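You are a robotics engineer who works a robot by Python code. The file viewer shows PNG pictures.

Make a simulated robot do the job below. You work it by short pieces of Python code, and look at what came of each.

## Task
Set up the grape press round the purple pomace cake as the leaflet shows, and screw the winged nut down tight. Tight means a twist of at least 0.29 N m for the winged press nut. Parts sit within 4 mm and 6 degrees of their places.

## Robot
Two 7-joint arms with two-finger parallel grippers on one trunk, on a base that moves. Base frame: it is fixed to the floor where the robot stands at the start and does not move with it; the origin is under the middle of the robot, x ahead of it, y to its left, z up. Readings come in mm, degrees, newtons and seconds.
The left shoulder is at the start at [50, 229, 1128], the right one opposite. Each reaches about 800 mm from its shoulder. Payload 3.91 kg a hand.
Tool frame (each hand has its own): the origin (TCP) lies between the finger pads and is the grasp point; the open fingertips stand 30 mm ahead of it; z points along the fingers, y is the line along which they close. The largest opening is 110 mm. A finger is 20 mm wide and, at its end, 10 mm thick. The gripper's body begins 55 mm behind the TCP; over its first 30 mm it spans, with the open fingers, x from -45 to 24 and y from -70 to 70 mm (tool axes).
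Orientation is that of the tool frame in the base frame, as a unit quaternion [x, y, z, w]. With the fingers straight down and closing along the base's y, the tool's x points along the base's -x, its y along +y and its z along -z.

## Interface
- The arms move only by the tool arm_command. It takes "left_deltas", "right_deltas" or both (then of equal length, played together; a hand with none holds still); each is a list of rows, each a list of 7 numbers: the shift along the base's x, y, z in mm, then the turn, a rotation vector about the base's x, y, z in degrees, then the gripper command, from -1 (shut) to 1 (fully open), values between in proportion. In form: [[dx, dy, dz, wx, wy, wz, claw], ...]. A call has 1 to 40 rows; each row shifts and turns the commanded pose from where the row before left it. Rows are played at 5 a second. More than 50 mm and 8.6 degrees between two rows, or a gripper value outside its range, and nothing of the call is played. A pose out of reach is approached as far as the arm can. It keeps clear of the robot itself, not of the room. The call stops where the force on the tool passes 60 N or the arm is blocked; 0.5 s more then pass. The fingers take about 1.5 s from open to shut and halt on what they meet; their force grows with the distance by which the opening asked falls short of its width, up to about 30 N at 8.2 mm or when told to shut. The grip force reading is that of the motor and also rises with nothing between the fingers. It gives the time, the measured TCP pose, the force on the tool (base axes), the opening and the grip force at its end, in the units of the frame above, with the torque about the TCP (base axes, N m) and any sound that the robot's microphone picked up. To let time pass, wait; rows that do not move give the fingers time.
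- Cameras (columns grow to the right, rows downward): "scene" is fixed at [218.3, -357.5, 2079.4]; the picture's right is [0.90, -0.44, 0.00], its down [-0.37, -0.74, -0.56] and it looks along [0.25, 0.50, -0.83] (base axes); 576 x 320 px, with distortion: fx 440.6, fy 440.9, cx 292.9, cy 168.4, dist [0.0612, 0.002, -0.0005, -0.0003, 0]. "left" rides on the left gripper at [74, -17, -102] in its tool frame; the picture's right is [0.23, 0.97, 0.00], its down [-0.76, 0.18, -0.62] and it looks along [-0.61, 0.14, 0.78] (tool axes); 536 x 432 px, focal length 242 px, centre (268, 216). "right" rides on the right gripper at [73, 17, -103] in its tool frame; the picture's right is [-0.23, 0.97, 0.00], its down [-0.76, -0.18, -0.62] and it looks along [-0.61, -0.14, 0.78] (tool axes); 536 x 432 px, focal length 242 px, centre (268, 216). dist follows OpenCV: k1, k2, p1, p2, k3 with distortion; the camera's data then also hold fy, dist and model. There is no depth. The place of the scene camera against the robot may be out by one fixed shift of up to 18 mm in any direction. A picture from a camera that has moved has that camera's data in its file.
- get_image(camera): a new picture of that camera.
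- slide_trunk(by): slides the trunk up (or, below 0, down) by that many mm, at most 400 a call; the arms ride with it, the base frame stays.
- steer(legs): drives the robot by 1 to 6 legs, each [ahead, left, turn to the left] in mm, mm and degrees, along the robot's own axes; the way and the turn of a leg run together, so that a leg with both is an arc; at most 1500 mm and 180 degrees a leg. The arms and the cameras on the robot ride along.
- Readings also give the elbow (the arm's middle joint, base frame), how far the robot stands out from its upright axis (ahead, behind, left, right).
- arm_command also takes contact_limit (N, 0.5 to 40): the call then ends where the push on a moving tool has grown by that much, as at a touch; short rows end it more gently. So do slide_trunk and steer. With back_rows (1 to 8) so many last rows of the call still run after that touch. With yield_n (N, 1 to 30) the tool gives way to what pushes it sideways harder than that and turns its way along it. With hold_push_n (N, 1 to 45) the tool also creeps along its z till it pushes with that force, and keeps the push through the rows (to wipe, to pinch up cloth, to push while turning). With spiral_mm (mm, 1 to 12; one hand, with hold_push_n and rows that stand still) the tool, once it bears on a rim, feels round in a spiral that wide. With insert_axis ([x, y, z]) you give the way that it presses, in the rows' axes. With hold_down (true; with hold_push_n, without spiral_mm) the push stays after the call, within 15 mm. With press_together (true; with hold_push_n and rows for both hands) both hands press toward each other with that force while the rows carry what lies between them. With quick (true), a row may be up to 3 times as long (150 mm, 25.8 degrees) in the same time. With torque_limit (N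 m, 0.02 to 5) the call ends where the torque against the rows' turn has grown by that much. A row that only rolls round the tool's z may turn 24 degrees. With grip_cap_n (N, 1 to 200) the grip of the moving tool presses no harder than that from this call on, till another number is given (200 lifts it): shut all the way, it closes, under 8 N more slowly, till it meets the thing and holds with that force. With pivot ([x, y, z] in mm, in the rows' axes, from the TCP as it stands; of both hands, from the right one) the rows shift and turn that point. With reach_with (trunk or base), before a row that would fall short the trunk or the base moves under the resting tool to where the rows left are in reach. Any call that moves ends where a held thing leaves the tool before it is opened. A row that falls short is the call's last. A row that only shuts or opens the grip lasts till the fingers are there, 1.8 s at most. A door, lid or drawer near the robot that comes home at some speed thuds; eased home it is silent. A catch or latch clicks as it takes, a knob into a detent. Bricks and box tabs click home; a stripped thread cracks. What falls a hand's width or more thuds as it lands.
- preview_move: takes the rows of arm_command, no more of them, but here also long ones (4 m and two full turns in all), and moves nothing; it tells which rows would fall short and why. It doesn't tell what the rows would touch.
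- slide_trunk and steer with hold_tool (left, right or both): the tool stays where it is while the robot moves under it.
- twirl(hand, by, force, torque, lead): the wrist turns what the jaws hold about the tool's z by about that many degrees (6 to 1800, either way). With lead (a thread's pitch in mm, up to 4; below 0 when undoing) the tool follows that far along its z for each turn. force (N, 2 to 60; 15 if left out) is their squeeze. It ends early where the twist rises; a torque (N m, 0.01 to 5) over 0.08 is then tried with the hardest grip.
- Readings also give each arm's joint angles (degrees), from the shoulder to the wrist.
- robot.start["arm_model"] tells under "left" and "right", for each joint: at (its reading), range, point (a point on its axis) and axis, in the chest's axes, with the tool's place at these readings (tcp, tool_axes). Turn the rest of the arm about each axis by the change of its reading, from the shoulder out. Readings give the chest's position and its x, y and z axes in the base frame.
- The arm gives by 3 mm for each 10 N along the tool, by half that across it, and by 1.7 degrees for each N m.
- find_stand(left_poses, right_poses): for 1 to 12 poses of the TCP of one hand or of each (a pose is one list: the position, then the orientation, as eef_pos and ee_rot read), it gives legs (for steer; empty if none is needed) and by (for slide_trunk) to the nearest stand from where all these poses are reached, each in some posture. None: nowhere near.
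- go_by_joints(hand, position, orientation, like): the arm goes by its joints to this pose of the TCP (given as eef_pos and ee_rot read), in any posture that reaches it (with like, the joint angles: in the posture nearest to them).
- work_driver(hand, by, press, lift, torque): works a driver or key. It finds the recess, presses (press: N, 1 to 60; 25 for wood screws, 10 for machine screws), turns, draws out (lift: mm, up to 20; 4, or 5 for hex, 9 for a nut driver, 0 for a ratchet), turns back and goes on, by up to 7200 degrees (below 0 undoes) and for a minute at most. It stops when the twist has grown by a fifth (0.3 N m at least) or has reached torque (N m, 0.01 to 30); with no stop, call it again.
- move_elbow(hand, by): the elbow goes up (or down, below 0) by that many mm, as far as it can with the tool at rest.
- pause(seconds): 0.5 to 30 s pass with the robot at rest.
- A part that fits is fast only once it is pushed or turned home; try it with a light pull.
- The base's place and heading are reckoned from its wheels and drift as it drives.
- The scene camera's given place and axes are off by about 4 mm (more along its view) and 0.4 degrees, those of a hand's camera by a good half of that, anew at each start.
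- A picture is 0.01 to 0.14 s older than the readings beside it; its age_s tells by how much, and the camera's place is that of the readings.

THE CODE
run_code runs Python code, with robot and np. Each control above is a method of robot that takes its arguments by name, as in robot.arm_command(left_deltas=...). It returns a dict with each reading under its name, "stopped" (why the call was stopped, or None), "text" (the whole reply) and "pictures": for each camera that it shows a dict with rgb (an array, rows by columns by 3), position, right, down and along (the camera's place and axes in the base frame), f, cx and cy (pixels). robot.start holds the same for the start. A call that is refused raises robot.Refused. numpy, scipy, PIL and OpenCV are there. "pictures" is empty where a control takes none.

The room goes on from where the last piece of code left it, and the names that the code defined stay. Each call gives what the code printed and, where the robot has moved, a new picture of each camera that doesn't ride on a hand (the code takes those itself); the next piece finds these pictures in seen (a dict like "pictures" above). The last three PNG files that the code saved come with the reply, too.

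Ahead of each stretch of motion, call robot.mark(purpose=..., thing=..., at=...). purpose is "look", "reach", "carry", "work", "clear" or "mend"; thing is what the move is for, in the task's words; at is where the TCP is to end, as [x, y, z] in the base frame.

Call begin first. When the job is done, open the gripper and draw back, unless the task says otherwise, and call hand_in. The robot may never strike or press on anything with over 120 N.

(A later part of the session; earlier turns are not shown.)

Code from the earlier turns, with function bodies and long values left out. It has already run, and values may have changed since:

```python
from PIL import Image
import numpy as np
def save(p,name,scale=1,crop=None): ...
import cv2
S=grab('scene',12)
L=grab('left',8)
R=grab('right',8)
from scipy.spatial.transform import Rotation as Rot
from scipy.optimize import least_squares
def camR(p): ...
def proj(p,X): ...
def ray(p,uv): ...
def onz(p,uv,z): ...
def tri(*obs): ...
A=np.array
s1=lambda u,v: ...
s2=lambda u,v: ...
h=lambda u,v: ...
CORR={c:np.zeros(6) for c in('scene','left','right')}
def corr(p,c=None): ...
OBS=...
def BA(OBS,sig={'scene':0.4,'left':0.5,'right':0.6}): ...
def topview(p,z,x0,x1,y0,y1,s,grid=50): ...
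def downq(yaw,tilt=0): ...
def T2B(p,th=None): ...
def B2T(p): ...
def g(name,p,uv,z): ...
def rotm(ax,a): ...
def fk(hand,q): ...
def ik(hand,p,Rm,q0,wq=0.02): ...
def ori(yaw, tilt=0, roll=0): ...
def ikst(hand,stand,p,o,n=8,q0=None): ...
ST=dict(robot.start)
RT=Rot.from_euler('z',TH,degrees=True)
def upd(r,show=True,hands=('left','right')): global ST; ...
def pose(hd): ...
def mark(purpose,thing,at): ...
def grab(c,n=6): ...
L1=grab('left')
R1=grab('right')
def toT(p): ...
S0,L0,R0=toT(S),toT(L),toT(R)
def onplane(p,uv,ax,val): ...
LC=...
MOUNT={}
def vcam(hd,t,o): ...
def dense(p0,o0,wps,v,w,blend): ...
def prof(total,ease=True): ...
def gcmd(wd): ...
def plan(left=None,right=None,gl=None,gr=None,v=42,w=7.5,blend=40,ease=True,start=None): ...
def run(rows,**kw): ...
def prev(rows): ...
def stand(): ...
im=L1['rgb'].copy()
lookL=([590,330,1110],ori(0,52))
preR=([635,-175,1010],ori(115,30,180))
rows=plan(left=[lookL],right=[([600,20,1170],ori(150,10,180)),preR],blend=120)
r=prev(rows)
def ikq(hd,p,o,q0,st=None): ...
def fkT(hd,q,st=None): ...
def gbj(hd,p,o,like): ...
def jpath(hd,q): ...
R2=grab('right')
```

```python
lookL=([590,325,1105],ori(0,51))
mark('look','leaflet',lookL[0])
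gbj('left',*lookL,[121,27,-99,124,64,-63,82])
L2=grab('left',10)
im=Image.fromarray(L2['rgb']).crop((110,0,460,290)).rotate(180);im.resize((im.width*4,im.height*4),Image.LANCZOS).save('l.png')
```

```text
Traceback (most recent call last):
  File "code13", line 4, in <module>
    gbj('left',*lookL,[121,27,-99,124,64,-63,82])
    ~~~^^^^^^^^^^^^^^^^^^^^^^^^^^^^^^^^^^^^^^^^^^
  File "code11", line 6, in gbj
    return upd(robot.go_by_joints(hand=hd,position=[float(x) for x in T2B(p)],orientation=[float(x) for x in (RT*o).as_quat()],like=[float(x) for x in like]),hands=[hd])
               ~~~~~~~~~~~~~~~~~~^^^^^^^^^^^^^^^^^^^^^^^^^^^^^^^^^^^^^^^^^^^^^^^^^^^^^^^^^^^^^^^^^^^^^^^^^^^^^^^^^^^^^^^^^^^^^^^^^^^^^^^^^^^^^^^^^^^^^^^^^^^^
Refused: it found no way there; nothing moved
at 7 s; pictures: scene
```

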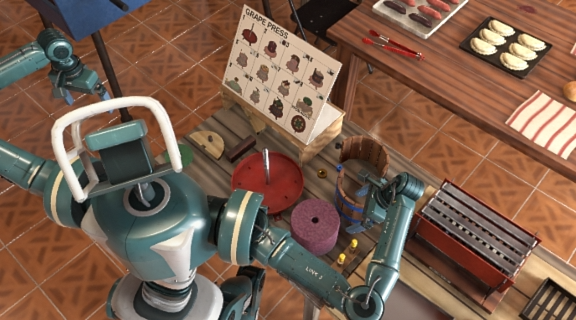

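```python
done=False
for lk in (([600,380,1075],ori(-5,55)),([590,420,1060],ori(-10,58)),([600,330,1150],ori(0,42)),([580,450,1040],ori(-15,62))):
    for q0 in ([105,28,-82,124,59,-77,74],[145,28,-110,124,80,-50,74]):
        q,e,el=ikq('left',*lk,q0); print(lk[0],q,e,jpath('left',q),proj(vcam('left',*lk),LC).round().tolist())
        try:
            mark('look','leaflet',lk[0]); gbj('left',*lk,q); done=True; break
        except robot.Refused as ex: print(ex)
    if done: break
if done:
    L2=grab('left',10)
    im=Image.fromarray(L2['rgb']).crop((110,0,460,290)).rotate(180);im.resize((im.width*4,im.height*4),Image.LANCZOS).save('l.png')
```

```text
[600, 380, 1075] [ 98.  39. -86. 125.  52. -63.  64.] 0.0 (40, 143, 530) [[334.0, 269.0], [129.0, 211.0], [98.0, -14.0], [419.0, 90.0]]
stopped: None | t 10.2
  left p [ 600.1   381.29 1074.  ] z [ 0.815 -0.073 -0.575] xaz 174.8 F [ 0.1 -0.3  0.5] T [-0.03 -0.01  0.  ] w 110.0 gf 0.0 
     q [94.9, 38.7, -83.7, 125.3, 51.9, -64.5, 62.3] elb [ 273.  636. 1151.]
at 10 s; pictures: scene, l.png
```

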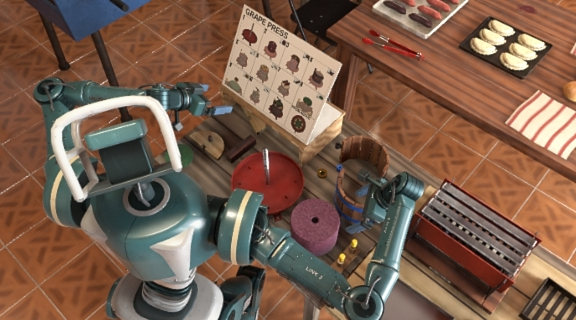

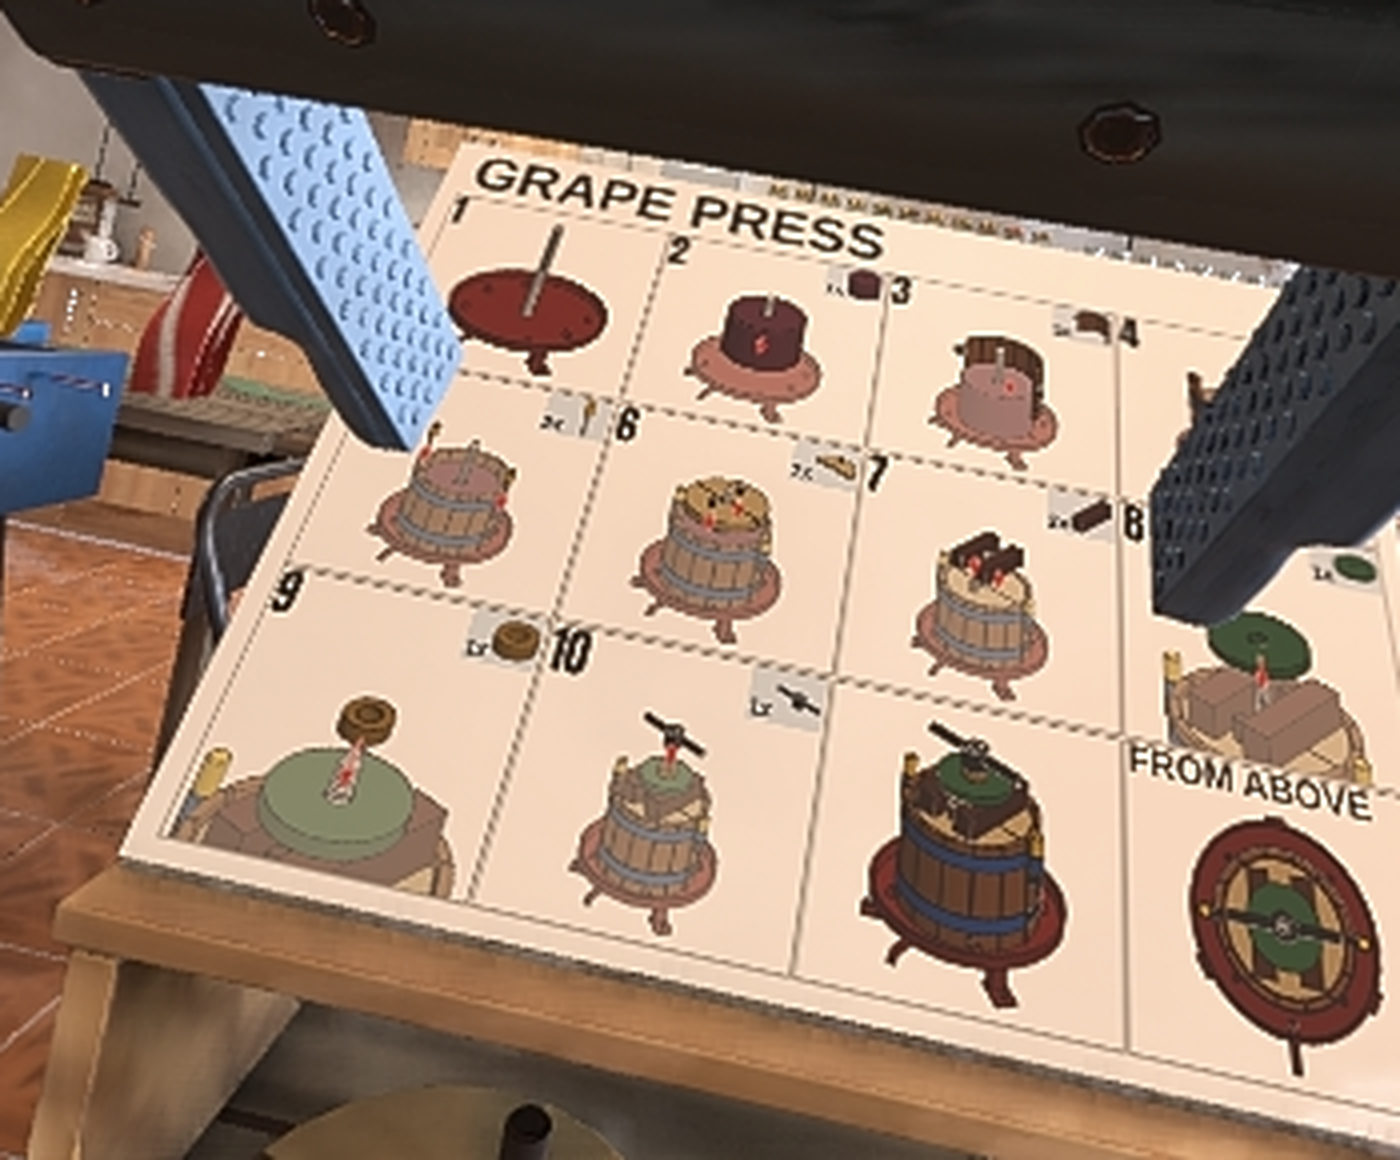

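```python
l2=lambda u,v:A([460-u/4,290-v/4])
# grid crossings (col,row)
gp={(1,0):(668,232),(2,0):(886,273),(3,0):(1116,315),(1,1):(614,401),(2,1):(865,449),(1,2):(550,621),(2,2):(834,677),(3,2):(1123,737),(1,3):(469,902),(2,3):(793,974),(3,3):(1127,1050),(0,3):(158,835)}
Hm,_=cv2.findHomography(np.float32(list(gp)),np.float32([l2(*v)-.5 for v in gp.values()]))
def panel(p,Hm,c0,c1,r0,r1,s):
    X,Y=np.meshgrid(c0+(np.arange(int((c1-c0)*s))+.5)/s,r0+(np.arange(int((r1-r0)*s))+.5)/s)
    uv=cv2.perspectiveTransform(np.stack([X,Y],-1).astype(np.float32),Hm); return Image.fromarray(cv2.remap(p['rgb'],uv[...,0],uv[...,1],cv2.INTER_CUBIC))
panel(L2,Hm,3,4,2,3,1100).save('a.png');panel(L2,Hm,1,3,2,3,800).save('b.png');panel(L2,Hm,1,4,1,2,600).save('c.png')
```

```text
at 10 s; pictures: a.png, b.png, c.png
```

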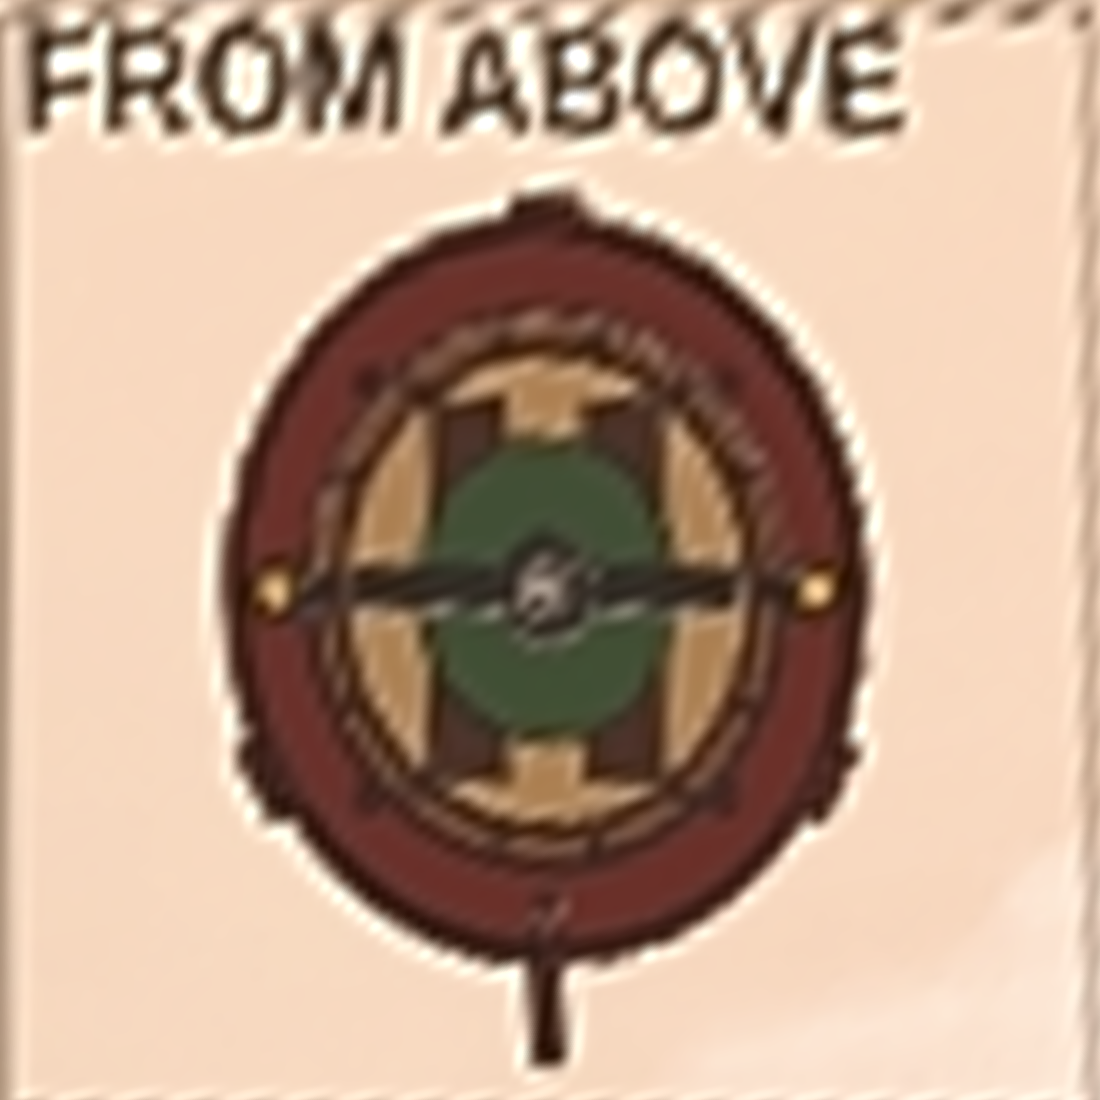

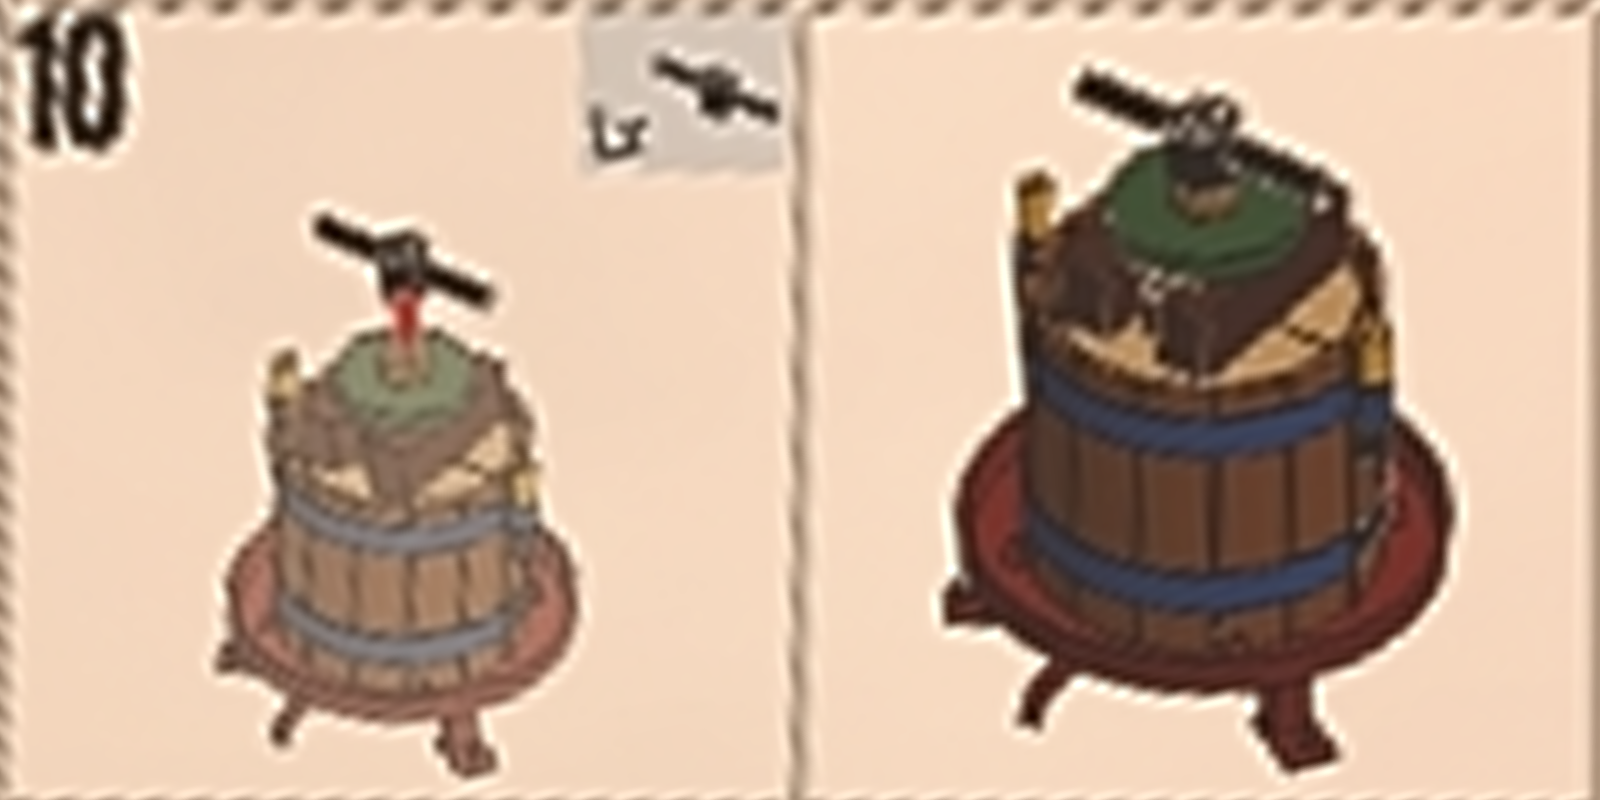

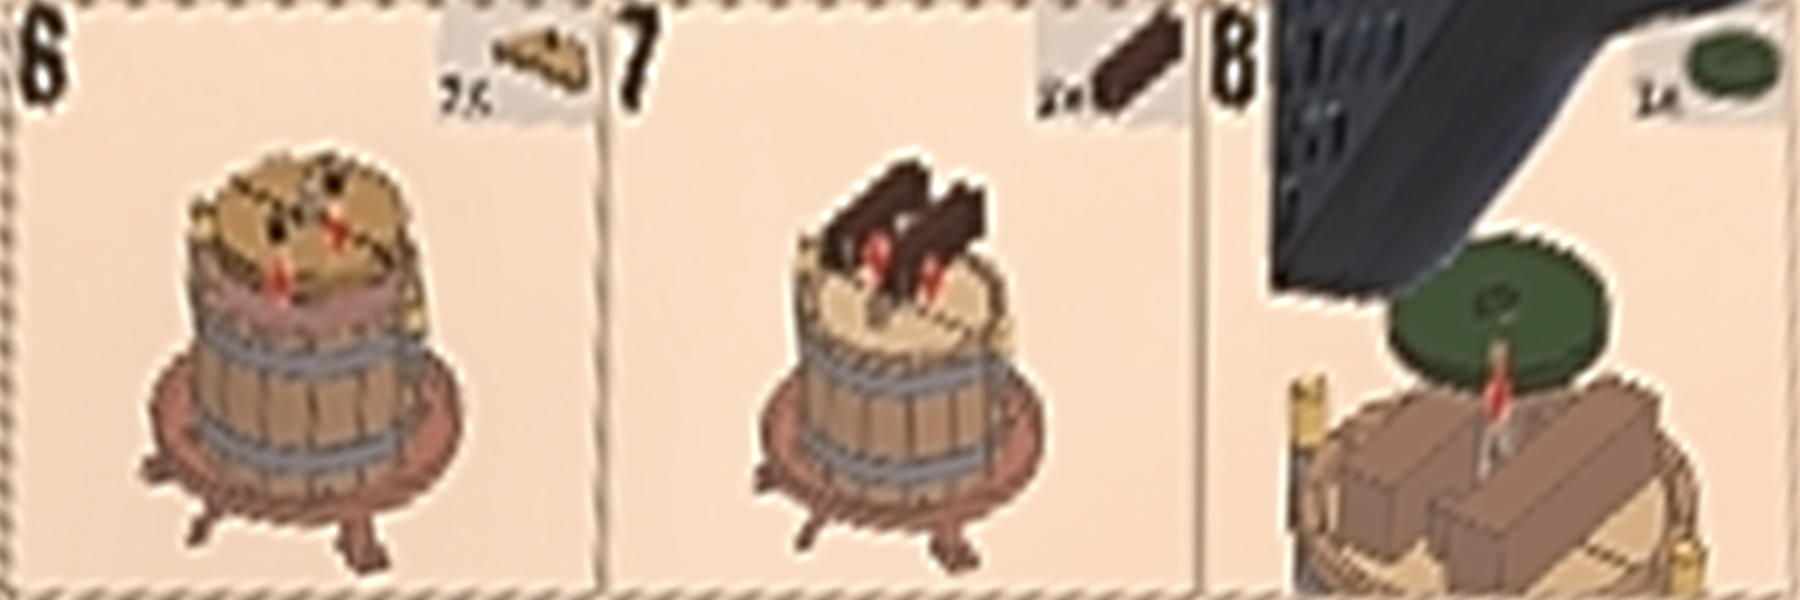

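```python
midL=([565,215,1085],ori(-30,25))
c=vcam('left',*midL); print(c['position'],proj(c,[[600,165,998],[600,165,805],[575,-64,869],[786,194,928]]))
preL=([530,30,1010],ori(-65,30))
prev(plan(left=[midL,preL,([542,7,862],ori(-65,30))],right=[([608,-135,862],ori(115,30,180))]))
mark('reach','purple pomace cake',midL[0])
run(plan(left=[midL]))
L3=grab('left',10);save(L3,'l.png',3,(0,0,536,300))
```

```text
[ 460.9   254.7  1147.03] [[236.27 144.29]
 [260.11  27.05]
 [ 87.92  85.17]
 [307.57 190.18]]
16 rows; every row is in reach
stopped: None | t 12.2
  left p [ 563.99  213.77 1086.2 ] z [ 0.368 -0.213 -0.905] xaz 150.3 F [-0.4  0.5  0.3] T [0.   0.01 0.  ] w 110.0 gf 0.2 
     q [105.0, 9.3, -79.4, 107.3, 91.3, -78.8, 42.6] elb [ 383.  529. 1212.]
  >> ["left joints allow a turn about the tool's z of: [210.0, -130.0]"]
at 12 s; pictures: scene, l.png
```

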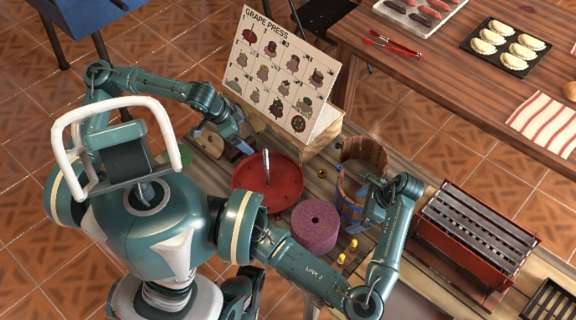

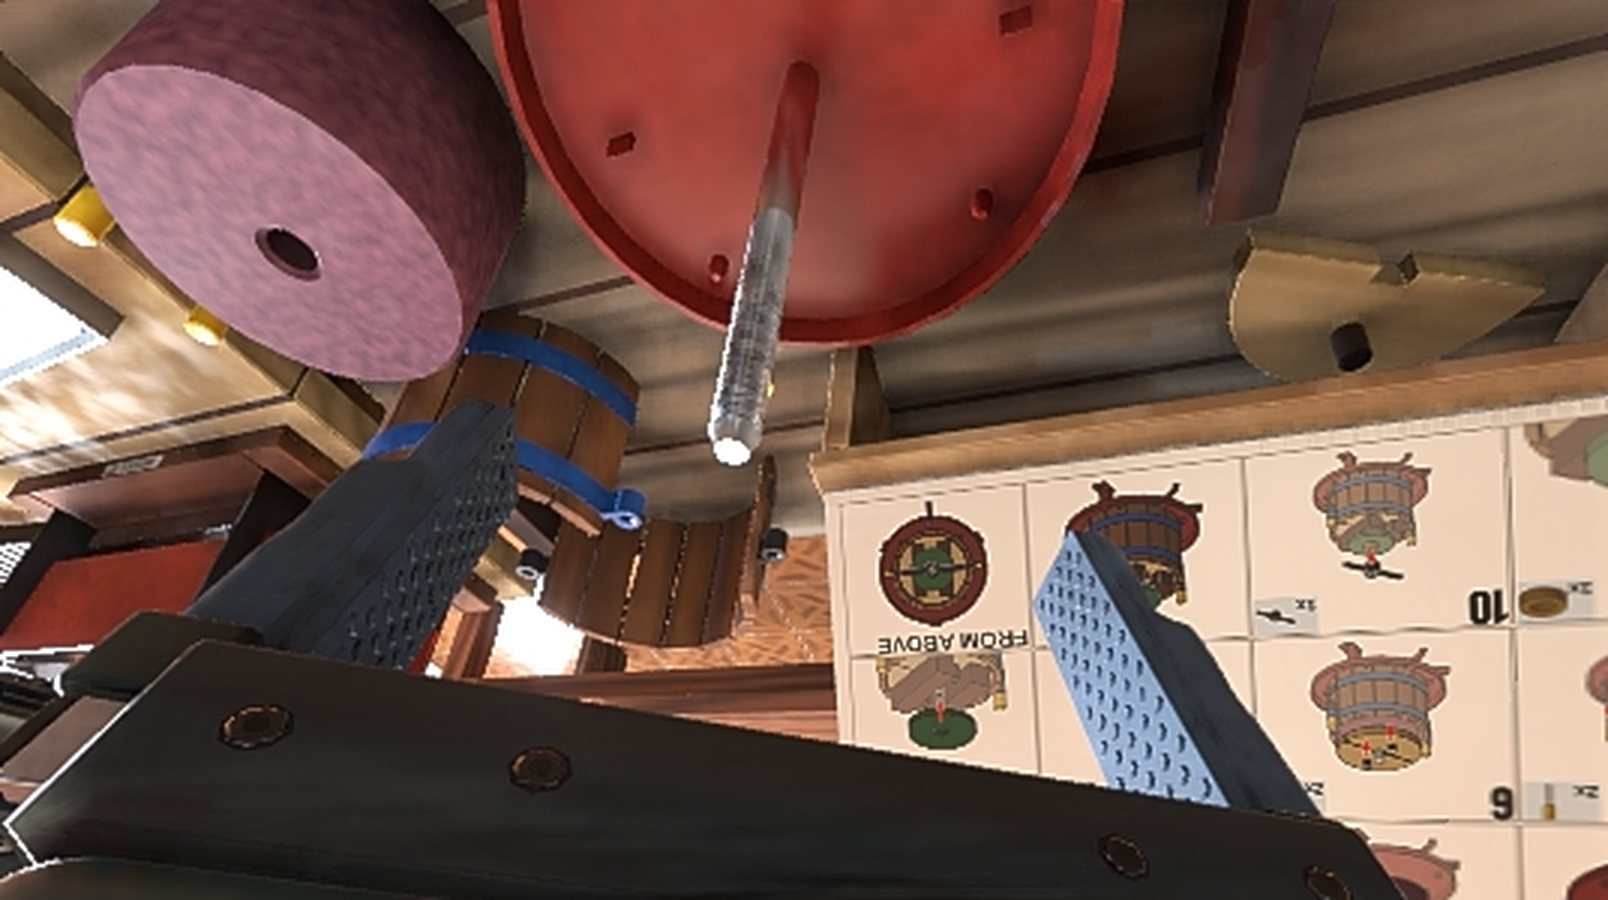

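```python
preL=([530,25,1000],ori(-65,25))
mark('reach','purple pomace cake',preL[0])
run(plan(left=[([535,110,1060],ori(-50,25)),preL],blend=60))
L4=grab('left',10);save(L4,'l.png',3,(0,0,536,300))
R3=grab('right',10);save(R3,'r.png',3,(0,0,536,300))
save(R1,'r1.png',4,(0,0,400,280))
```

```text
stopped: None | t 14.1
  left p [532.82  26.03 998.6 ] z [ 0.18  -0.379 -0.908] xaz 114.8 F [-0.5 -1.1  0.1] T [-0.01  0.02 -0.02] w 110.0 gf 0.0 
     q [96.3, -18.7, -85.9, 93.2, 87.6, -68.3, 19.7] elb [ 445.  393. 1160.]
  >> ["left joints allow a turn about the tool's z of: [190.0, -60.0]"]
at 14 s; pictures: scene, l.png, r.png, r1.png
```

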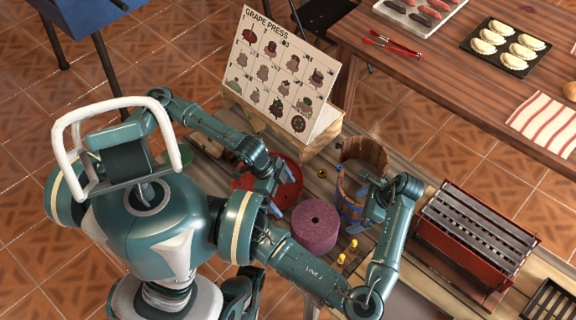

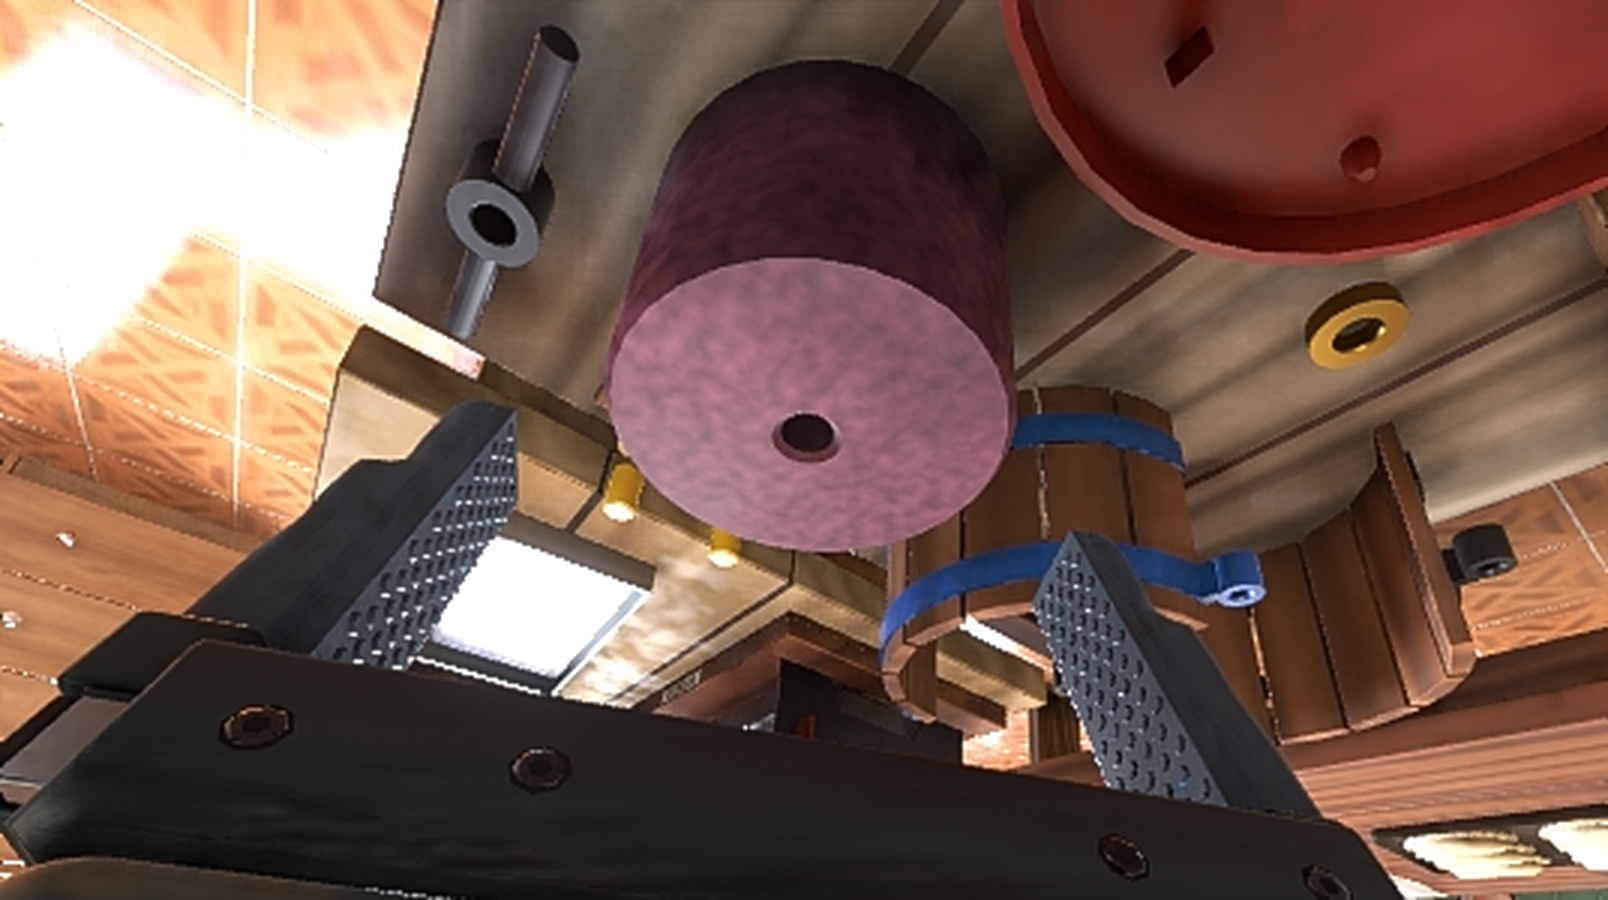

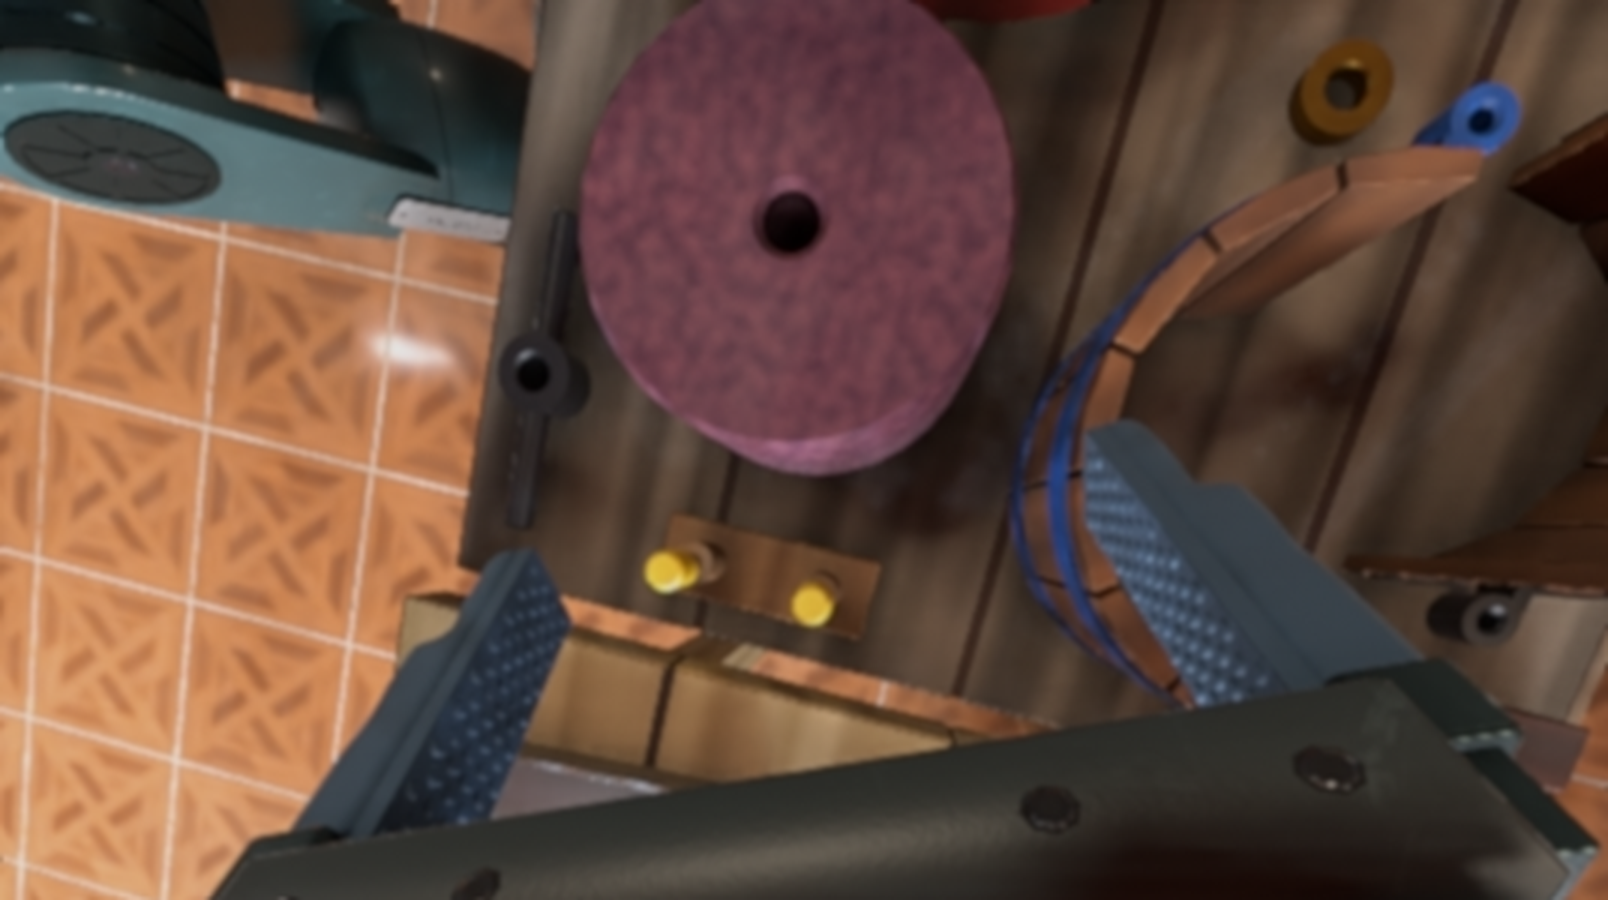

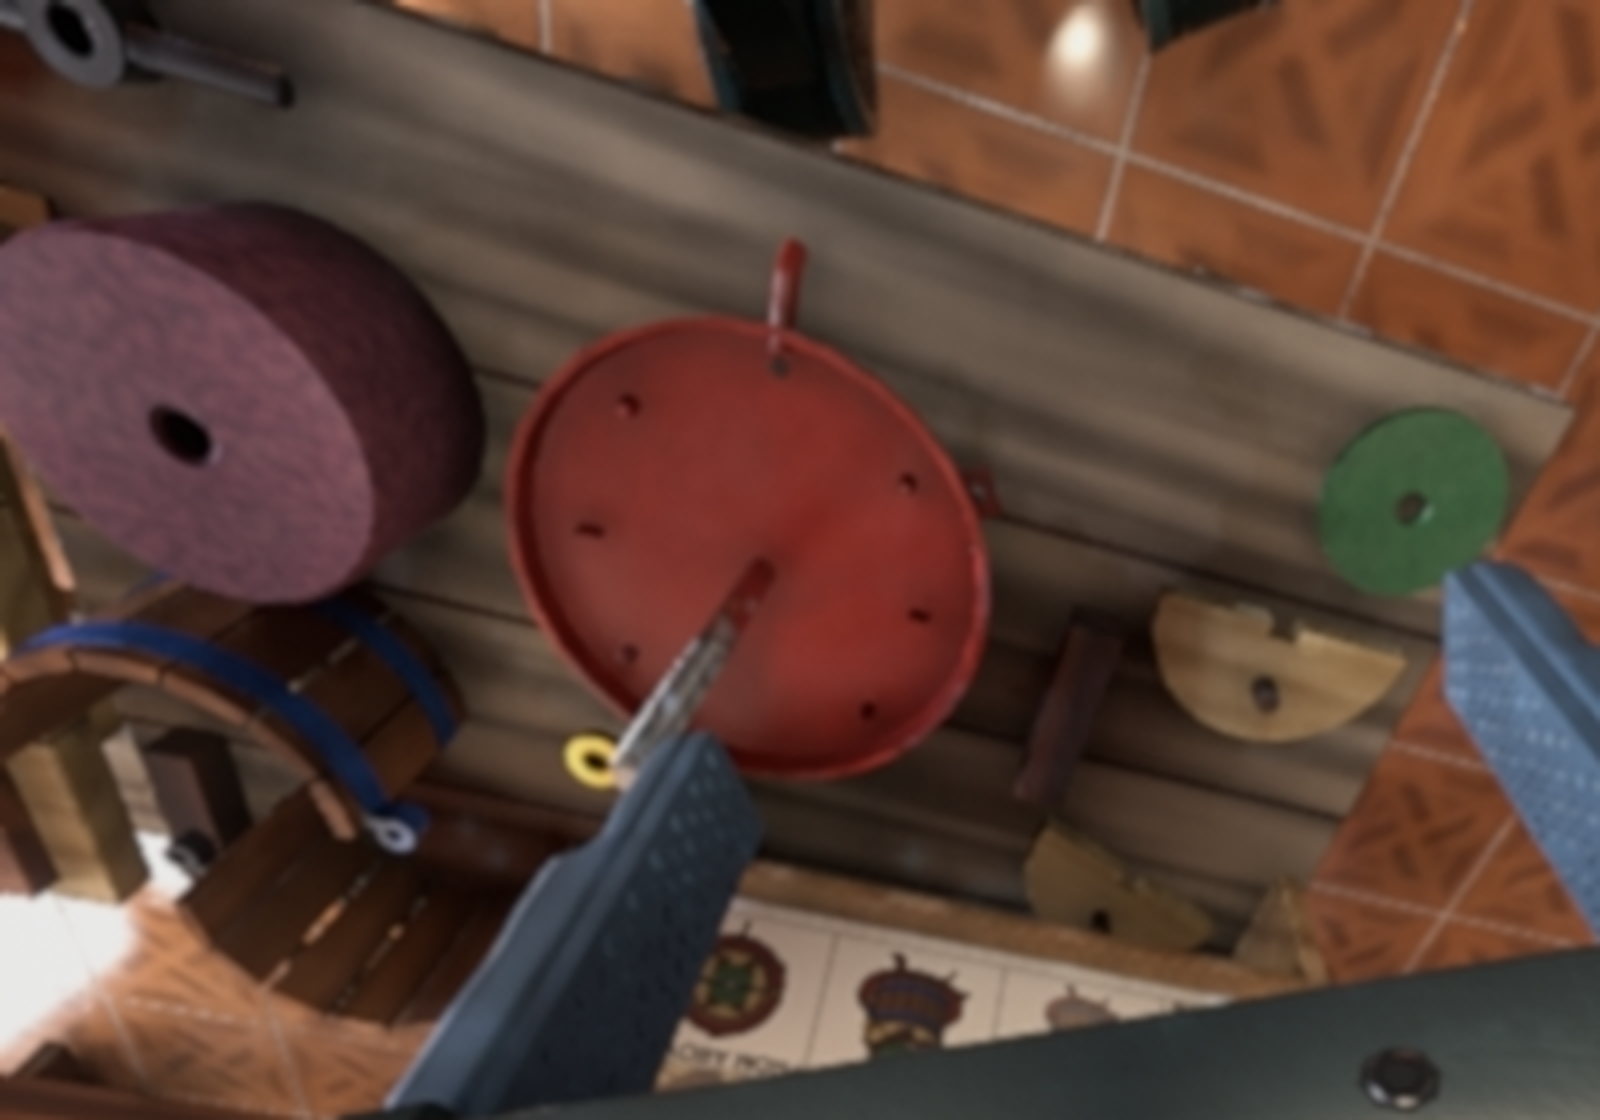

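```python
k3=lambda u,v:A([u/3,v/3]); k4=lambda u,v:A([u/4,v/4])
NOM={'left':dict(position=A([74,-17,-102.]),right=MOUNT['left'][1][0],down=MOUNT['left'][1][1],along=MOUNT['left'][1][2],f=241.5,cx=268.,cy=216.,cam='left'),
     'right':dict(position=A([73,17,-103.]),right=MOUNT['right'][1][0],down=MOUNT['right'][1][1],along=MOUNT['right'][1][2],f=241.5,cx=268.,cy=216.,cam='right')}
for p in (L1,L2,L3,L4,R1,R2,R3):
    t,o=p['tcp']; print(p['cam'],o.inv().apply(p['position']-t),np.array2string(o.inv().apply(p['along']),precision=4))
for uv in ((517,411),(517,503),(1073,531),(1034,603)): print(onz(NOM['left'],k3(*uv),30))
for uv in ((535,551),(570,617),(1086,431),(1086,520)): print(onz(NOM['right'],k3(*uv),30))
L0['old']=R0['old']=1
old={id(S):S0,id(L):L0,id(R):R0}
O2={k:[(old[id(p)],A(uv)) for p,uv in v] for k,v in OBS.items() if k not in('corner',)}
def add(n,*o): O2.setdefault(n,[]).extend(o)
add('cakehole',(L3,k3(288,253)),(L4,k3(806,438)),(R3,k3(790,216)),(R1,k4(184,436)))
add('nut',(L4,k3(494,224)),(R3,k3(533,375)),(R1,k4(76,31)))
add('washer',(L4,k3(1359,335)),(R3,k3(1346,85)),(R1,k4(597,763)))
add('pegA',(R1,k4(628,405)));add('pegF',(R1,k4(908,483)))
add('pegB',(R1,k4(590,529)),(L3,k3(621,144)),(L4,k3(1189,57)))
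add('pegE',(R1,k4(919,615)),(L3,k3(1016,21)))
add('pegC',(R1,k4(628,655)),(L3,k3(718,269)),(L4,k3(1361,159)))
add('pegD',(R1,k4(868,712)),(L3,k3(982,204)))
add('pin1',(L4,k3(619,512)),(R3,k3(665,572)),(L3,k3(76,232)))
add('pin2',(L4,k3(724,559)),(R3,k3(812,606)),(L3,k3(202,335)))
add('sptop',(L3,k3(733,450)))
add('above',(L3,k3(933,569)))
add('blueEyeL',(L3,k3(625,519)),(L4,k3(1240,595)),(R3,k3(1486,119)),(R1,k4(394,834)),(S0,s1(556,377)))
add('darkEyeL',(L3,k3(772,553)),(L4,k3(1491,567)))
add('darkEyeR',(L3,k3(528,571)),(R3,k3(1489,618)),(S0,s1(921,486)))
add('green',(R1,k4(1414,509)),(L1,h(377,248)),(L0,(200+1219/5,90+33/5)),(S0,s2(232,440)))
add('knob2',(L3,k3(1356,360)),(L2,l2(530,1122)))
add('tcornerR',(L4,k3(373,294)),(R3,k3(458,568)),(R0,h(499,329)))
add('tcornerL',(L0,h(982,93)),(L1,h(474,233)),(R1,k4(1574,408)))
def BA2(OBS,sig={'scene':0.4,'left':0.4,'right':0.5},quiet=False):
    names=list(OBS); X0=[tri(*[(corr(p),A(uv)) for p,uv in OBS[n]])[0] for n in names]
    cams=list(CORR); pri={'scene':A([12,12,12,.6,.6,.6]),'left':A([1.5,1.5,2,.22,.22,.22]),'right':A([1.5,1.5,2,.22,.22,.22])}
    pics={id(p):p for n in names for p,_ in OBS[n]}; keys=list(pics); n0=21+6*len(keys)
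    idx={k:[(j,uv) for j,n in enumerate(names) for p,uv in OBS[n] if id(p)==k] for k in keys}
    def cam(x,i):
        p=pics[keys[i]]; ci=cams.index(p['cam']); q=corr(p,x[6*ci:6*ci+6]+x[21+6*i:27+6*i])
        if p.get('old'):
            Rz=Rot.from_euler('z',x[20],degrees=True); q['position']=Rz.apply(q['position'])+[x[18],x[19],0]
            for k in('right','down','along'): q[k]=Rz.apply(q[k])
        return q
    def f(x):
        r=[x[6*i:6*i+6]/pri[c] for i,c in enumerate(cams)]+[x[18:21]/[6,6,1]]; X=x[n0:].reshape(-1,3)
        for i,k in enumerate(keys):
            r.append(x[21+6*i:27+6*i]/[.4,.4,.4,.06,.06,.06])
            r.append(((proj(cam(x,i),X[[j for j,_ in idx[k]]])-A([uv for _,uv in idx[k]]))/sig[pics[k]['cam']]).ravel())
        return np.concatenate(r)
    s=least_squares(f,np.concatenate([CORR[c] for c in cams]+[np.zeros(3+6*len(keys))]+X0),loss='soft_l1',f_scale=2,max_nfev=60)
    for i,c in enumerate(cams): CORR[c]=s.x[6*i:6*i+6]; print(c,CORR[c])
    print('drift',s.x[18:21]); P={}; cov=np.linalg.pinv(s.jac.T@s.jac); sd=np.sqrt(np.diag(cov))
    for j,n in enumerate(names):
        P[n]=s.x[n0+3*j:n0+3+3*j]
        if not quiet: print(n,P[n],sd[n0+3*j:n0+3+3*j].round(1),[round(float(np.linalg.norm(proj(cam(s.x,keys.index(id(p))),P[n])-uv)),1) for p,uv in OBS[n]])
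    return P
P=BA2(O2)
```

```text
left [  73.48  -17.66 -102.71] [-0.6067  0.1416  0.7822]
left [  72.63  -18.42 -101.8 ] [-0.6065  0.143   0.7821]
left [  72.71  -18.12 -103.14] [-0.609   0.1421  0.7803]
left [  72.39  -17.58 -102.78] [-0.6064  0.142   0.7824]
right [  73.38   18.11 -104.  ] [-0.6069 -0.1411  0.7821]
right [  71.7    15.9  -102.98] [-0.6069 -0.1416  0.7821]
right [  71.7    15.84 -103.  ] [-0.6071 -0.1416  0.7819]
[ 14.26 -57.35  30.  ]
[ -5.03 -57.64  30.  ]
[14.14 54.09 30.  ]
[-4.51 53.8  30.  ]
[  8.45 -56.52  30.  ]
[ -9.29 -56.63  30.  ]
[ 8.77 57.03 30.  ]
[-10.69  57.19  30.  ]
scene [11.87  1.08 -6.95  0.36 -0.25  0.01]
left [-0.19  0.9   1.29  0.23  0.06  0.  ]
right [-1.15 -0.58  1.86 -0.22 -0.07  0.06]
drift [5.06 0.07 0.21]
cakehole [582.97 -62.37 867.33] [1.  0.8 1.2] [0.5, 0.3, 0.5, 0.2, 0.1, 0.4, 0.3]
nut [ 460.35 -124.13  786.83] [0.9 0.8 1.4] [0.2, 0.2, 0.6, 0.1, 0.5, 0.4]
washer [781.34  68.09 771.68] [1.5 1.1 1.4] [0.3, 0.1, 0.2, 0.3, 0.2]
pegA [540.39  99.21 803.24] [1.2 0.9 2.1] [0.2, 0.1, 0.3, 0.1]
pegB [607.78  80.63 805.66] [1.2 0.9 1.9] [0.2, 0.3, 0.3, 0.2, 0.1]
pegC [675.67  99.45 804.84] [1.5 1.  1.9] [0.4, 0.5, 0.3, 0.6, 0.5]
pegE [607.48 253.86 806.75] [1.3 1.  2.2] [0.2, 0.4, 0.2, 0.2, 0.1]
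pegD [675.26 234.92 805.6 ] [1.8 1.1 2.5] [0.2, 0.1, 0.3, 0.1]
pegF [539.74 235.25 805.03] [1.3 1.  2.4] [0.6, 0.1, 0.5, 0.3]
pin1 [ 558.4  -193.72  840.87] [1.1 1.  1.3] [0.3, 0.2, 0.2, 0.4, 0.5]
pin2 [ 620.39 -192.17  841.29] [1.2 1.1 1.3] [0.3, 0.4, 0.1, 0.4, 0.1]
sptop [610.7  165.49 999.04] [1.3 1.  1.4] [0.4, 1.8, 0.5]
above [794.24 196.15 926.99] [2.1 1.3 1.8] [0.3, 0.3, 0.1]
blueEyeL [780.73  -0.46 877.47] [1.4 1.1 1.2] [0.6, 0.2, 0.4, 0.4, 0.2]
darkEyeL [852.95  71.96 862.66] [3.4 1.4 2.1] [0.0, 0.0]
darkEyeR [ 850.31 -136.65  857.72] [1.9 1.2 1.7] [0.1, 0.1, 0.2]
green [489.06 501.07 772.59] [1.4 1.5 2.5] [0.6, 0.3, 0.5, 0.2]
knob2 [809.74 419.24 805.31] [4.3 1.6 3.2] [0.1, 0.1]
tcornerR [ 420.53 -230.2   756.89] [1.1 1.2 1.6] [0.1, 0.2, 0.2]
tcornerL [421.32 565.86 755.54] [1.3 1.8 2.8] [0.5, 0.9, 0.3]
at 14 s; pictures: none, as the robot has not moved
```

```python
def tiles(items,name,half=12,s=16,cols=4):
    W=2*half*s; out=np.zeros(((len(items)+cols-1)//cols*W,cols*W,3),np.uint8)
    for i,it in enumerate(items):
        p,uv=it[:2]; gx,gy=np.meshgrid(uv[0]-half+(np.arange(W)+.5)/s-.5,uv[1]-half+(np.arange(W)+.5)/s-.5)
        t=cv2.remap(p['rgb'],gx.astype(np.float32),gy.astype(np.float32),cv2.INTER_CUBIC).astype(float)
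        t=(255*np.clip(t/np.percentile(t,99.5),0,1)**0.8).astype(np.uint8)
        cv2.drawMarker(t,(W//2,W//2),(0,255,0),cv2.MARKER_CROSS,20,1); cv2.rectangle(t,(0,0),(W-1,W-1),(255,255,255),1)
        out[i//cols*W:(i//cols+1)*W,i%cols*W:(i%cols+1)*W]=t
    Image.fromarray(out).save(name)
Lm=dict(L4);Lm['rgb']=np.mean([p['rgb'] for p in(L0,L1,L2,L3,L4)],0).astype(np.uint8)
FL=[k3(*x) for x in((517,411),(517,503),(1073,531),(1034,603),(256,726),(540,769),(1123,856),(1328,886))]
FR=[k3(*x) for x in((535,551),(570,617),(1086,431),(1086,520),(273,920),(474,890),(1050,808),(1329,769))]
tiles([(L2,u) for u in FL[:4]]+[(L1,u) for u in FL],'a.png');tiles([(R0,u) for u in FR[:4]]+[(R1,u) for u in FR],'b.png')
tiles([(p,uv) for p,uv in O2['sptop']]+[(R1,proj(corr(R1),P['sptop']))],'c.png',half=16,s=12)
```

```text
at 14 s; pictures: a.png, b.png, c.png
```

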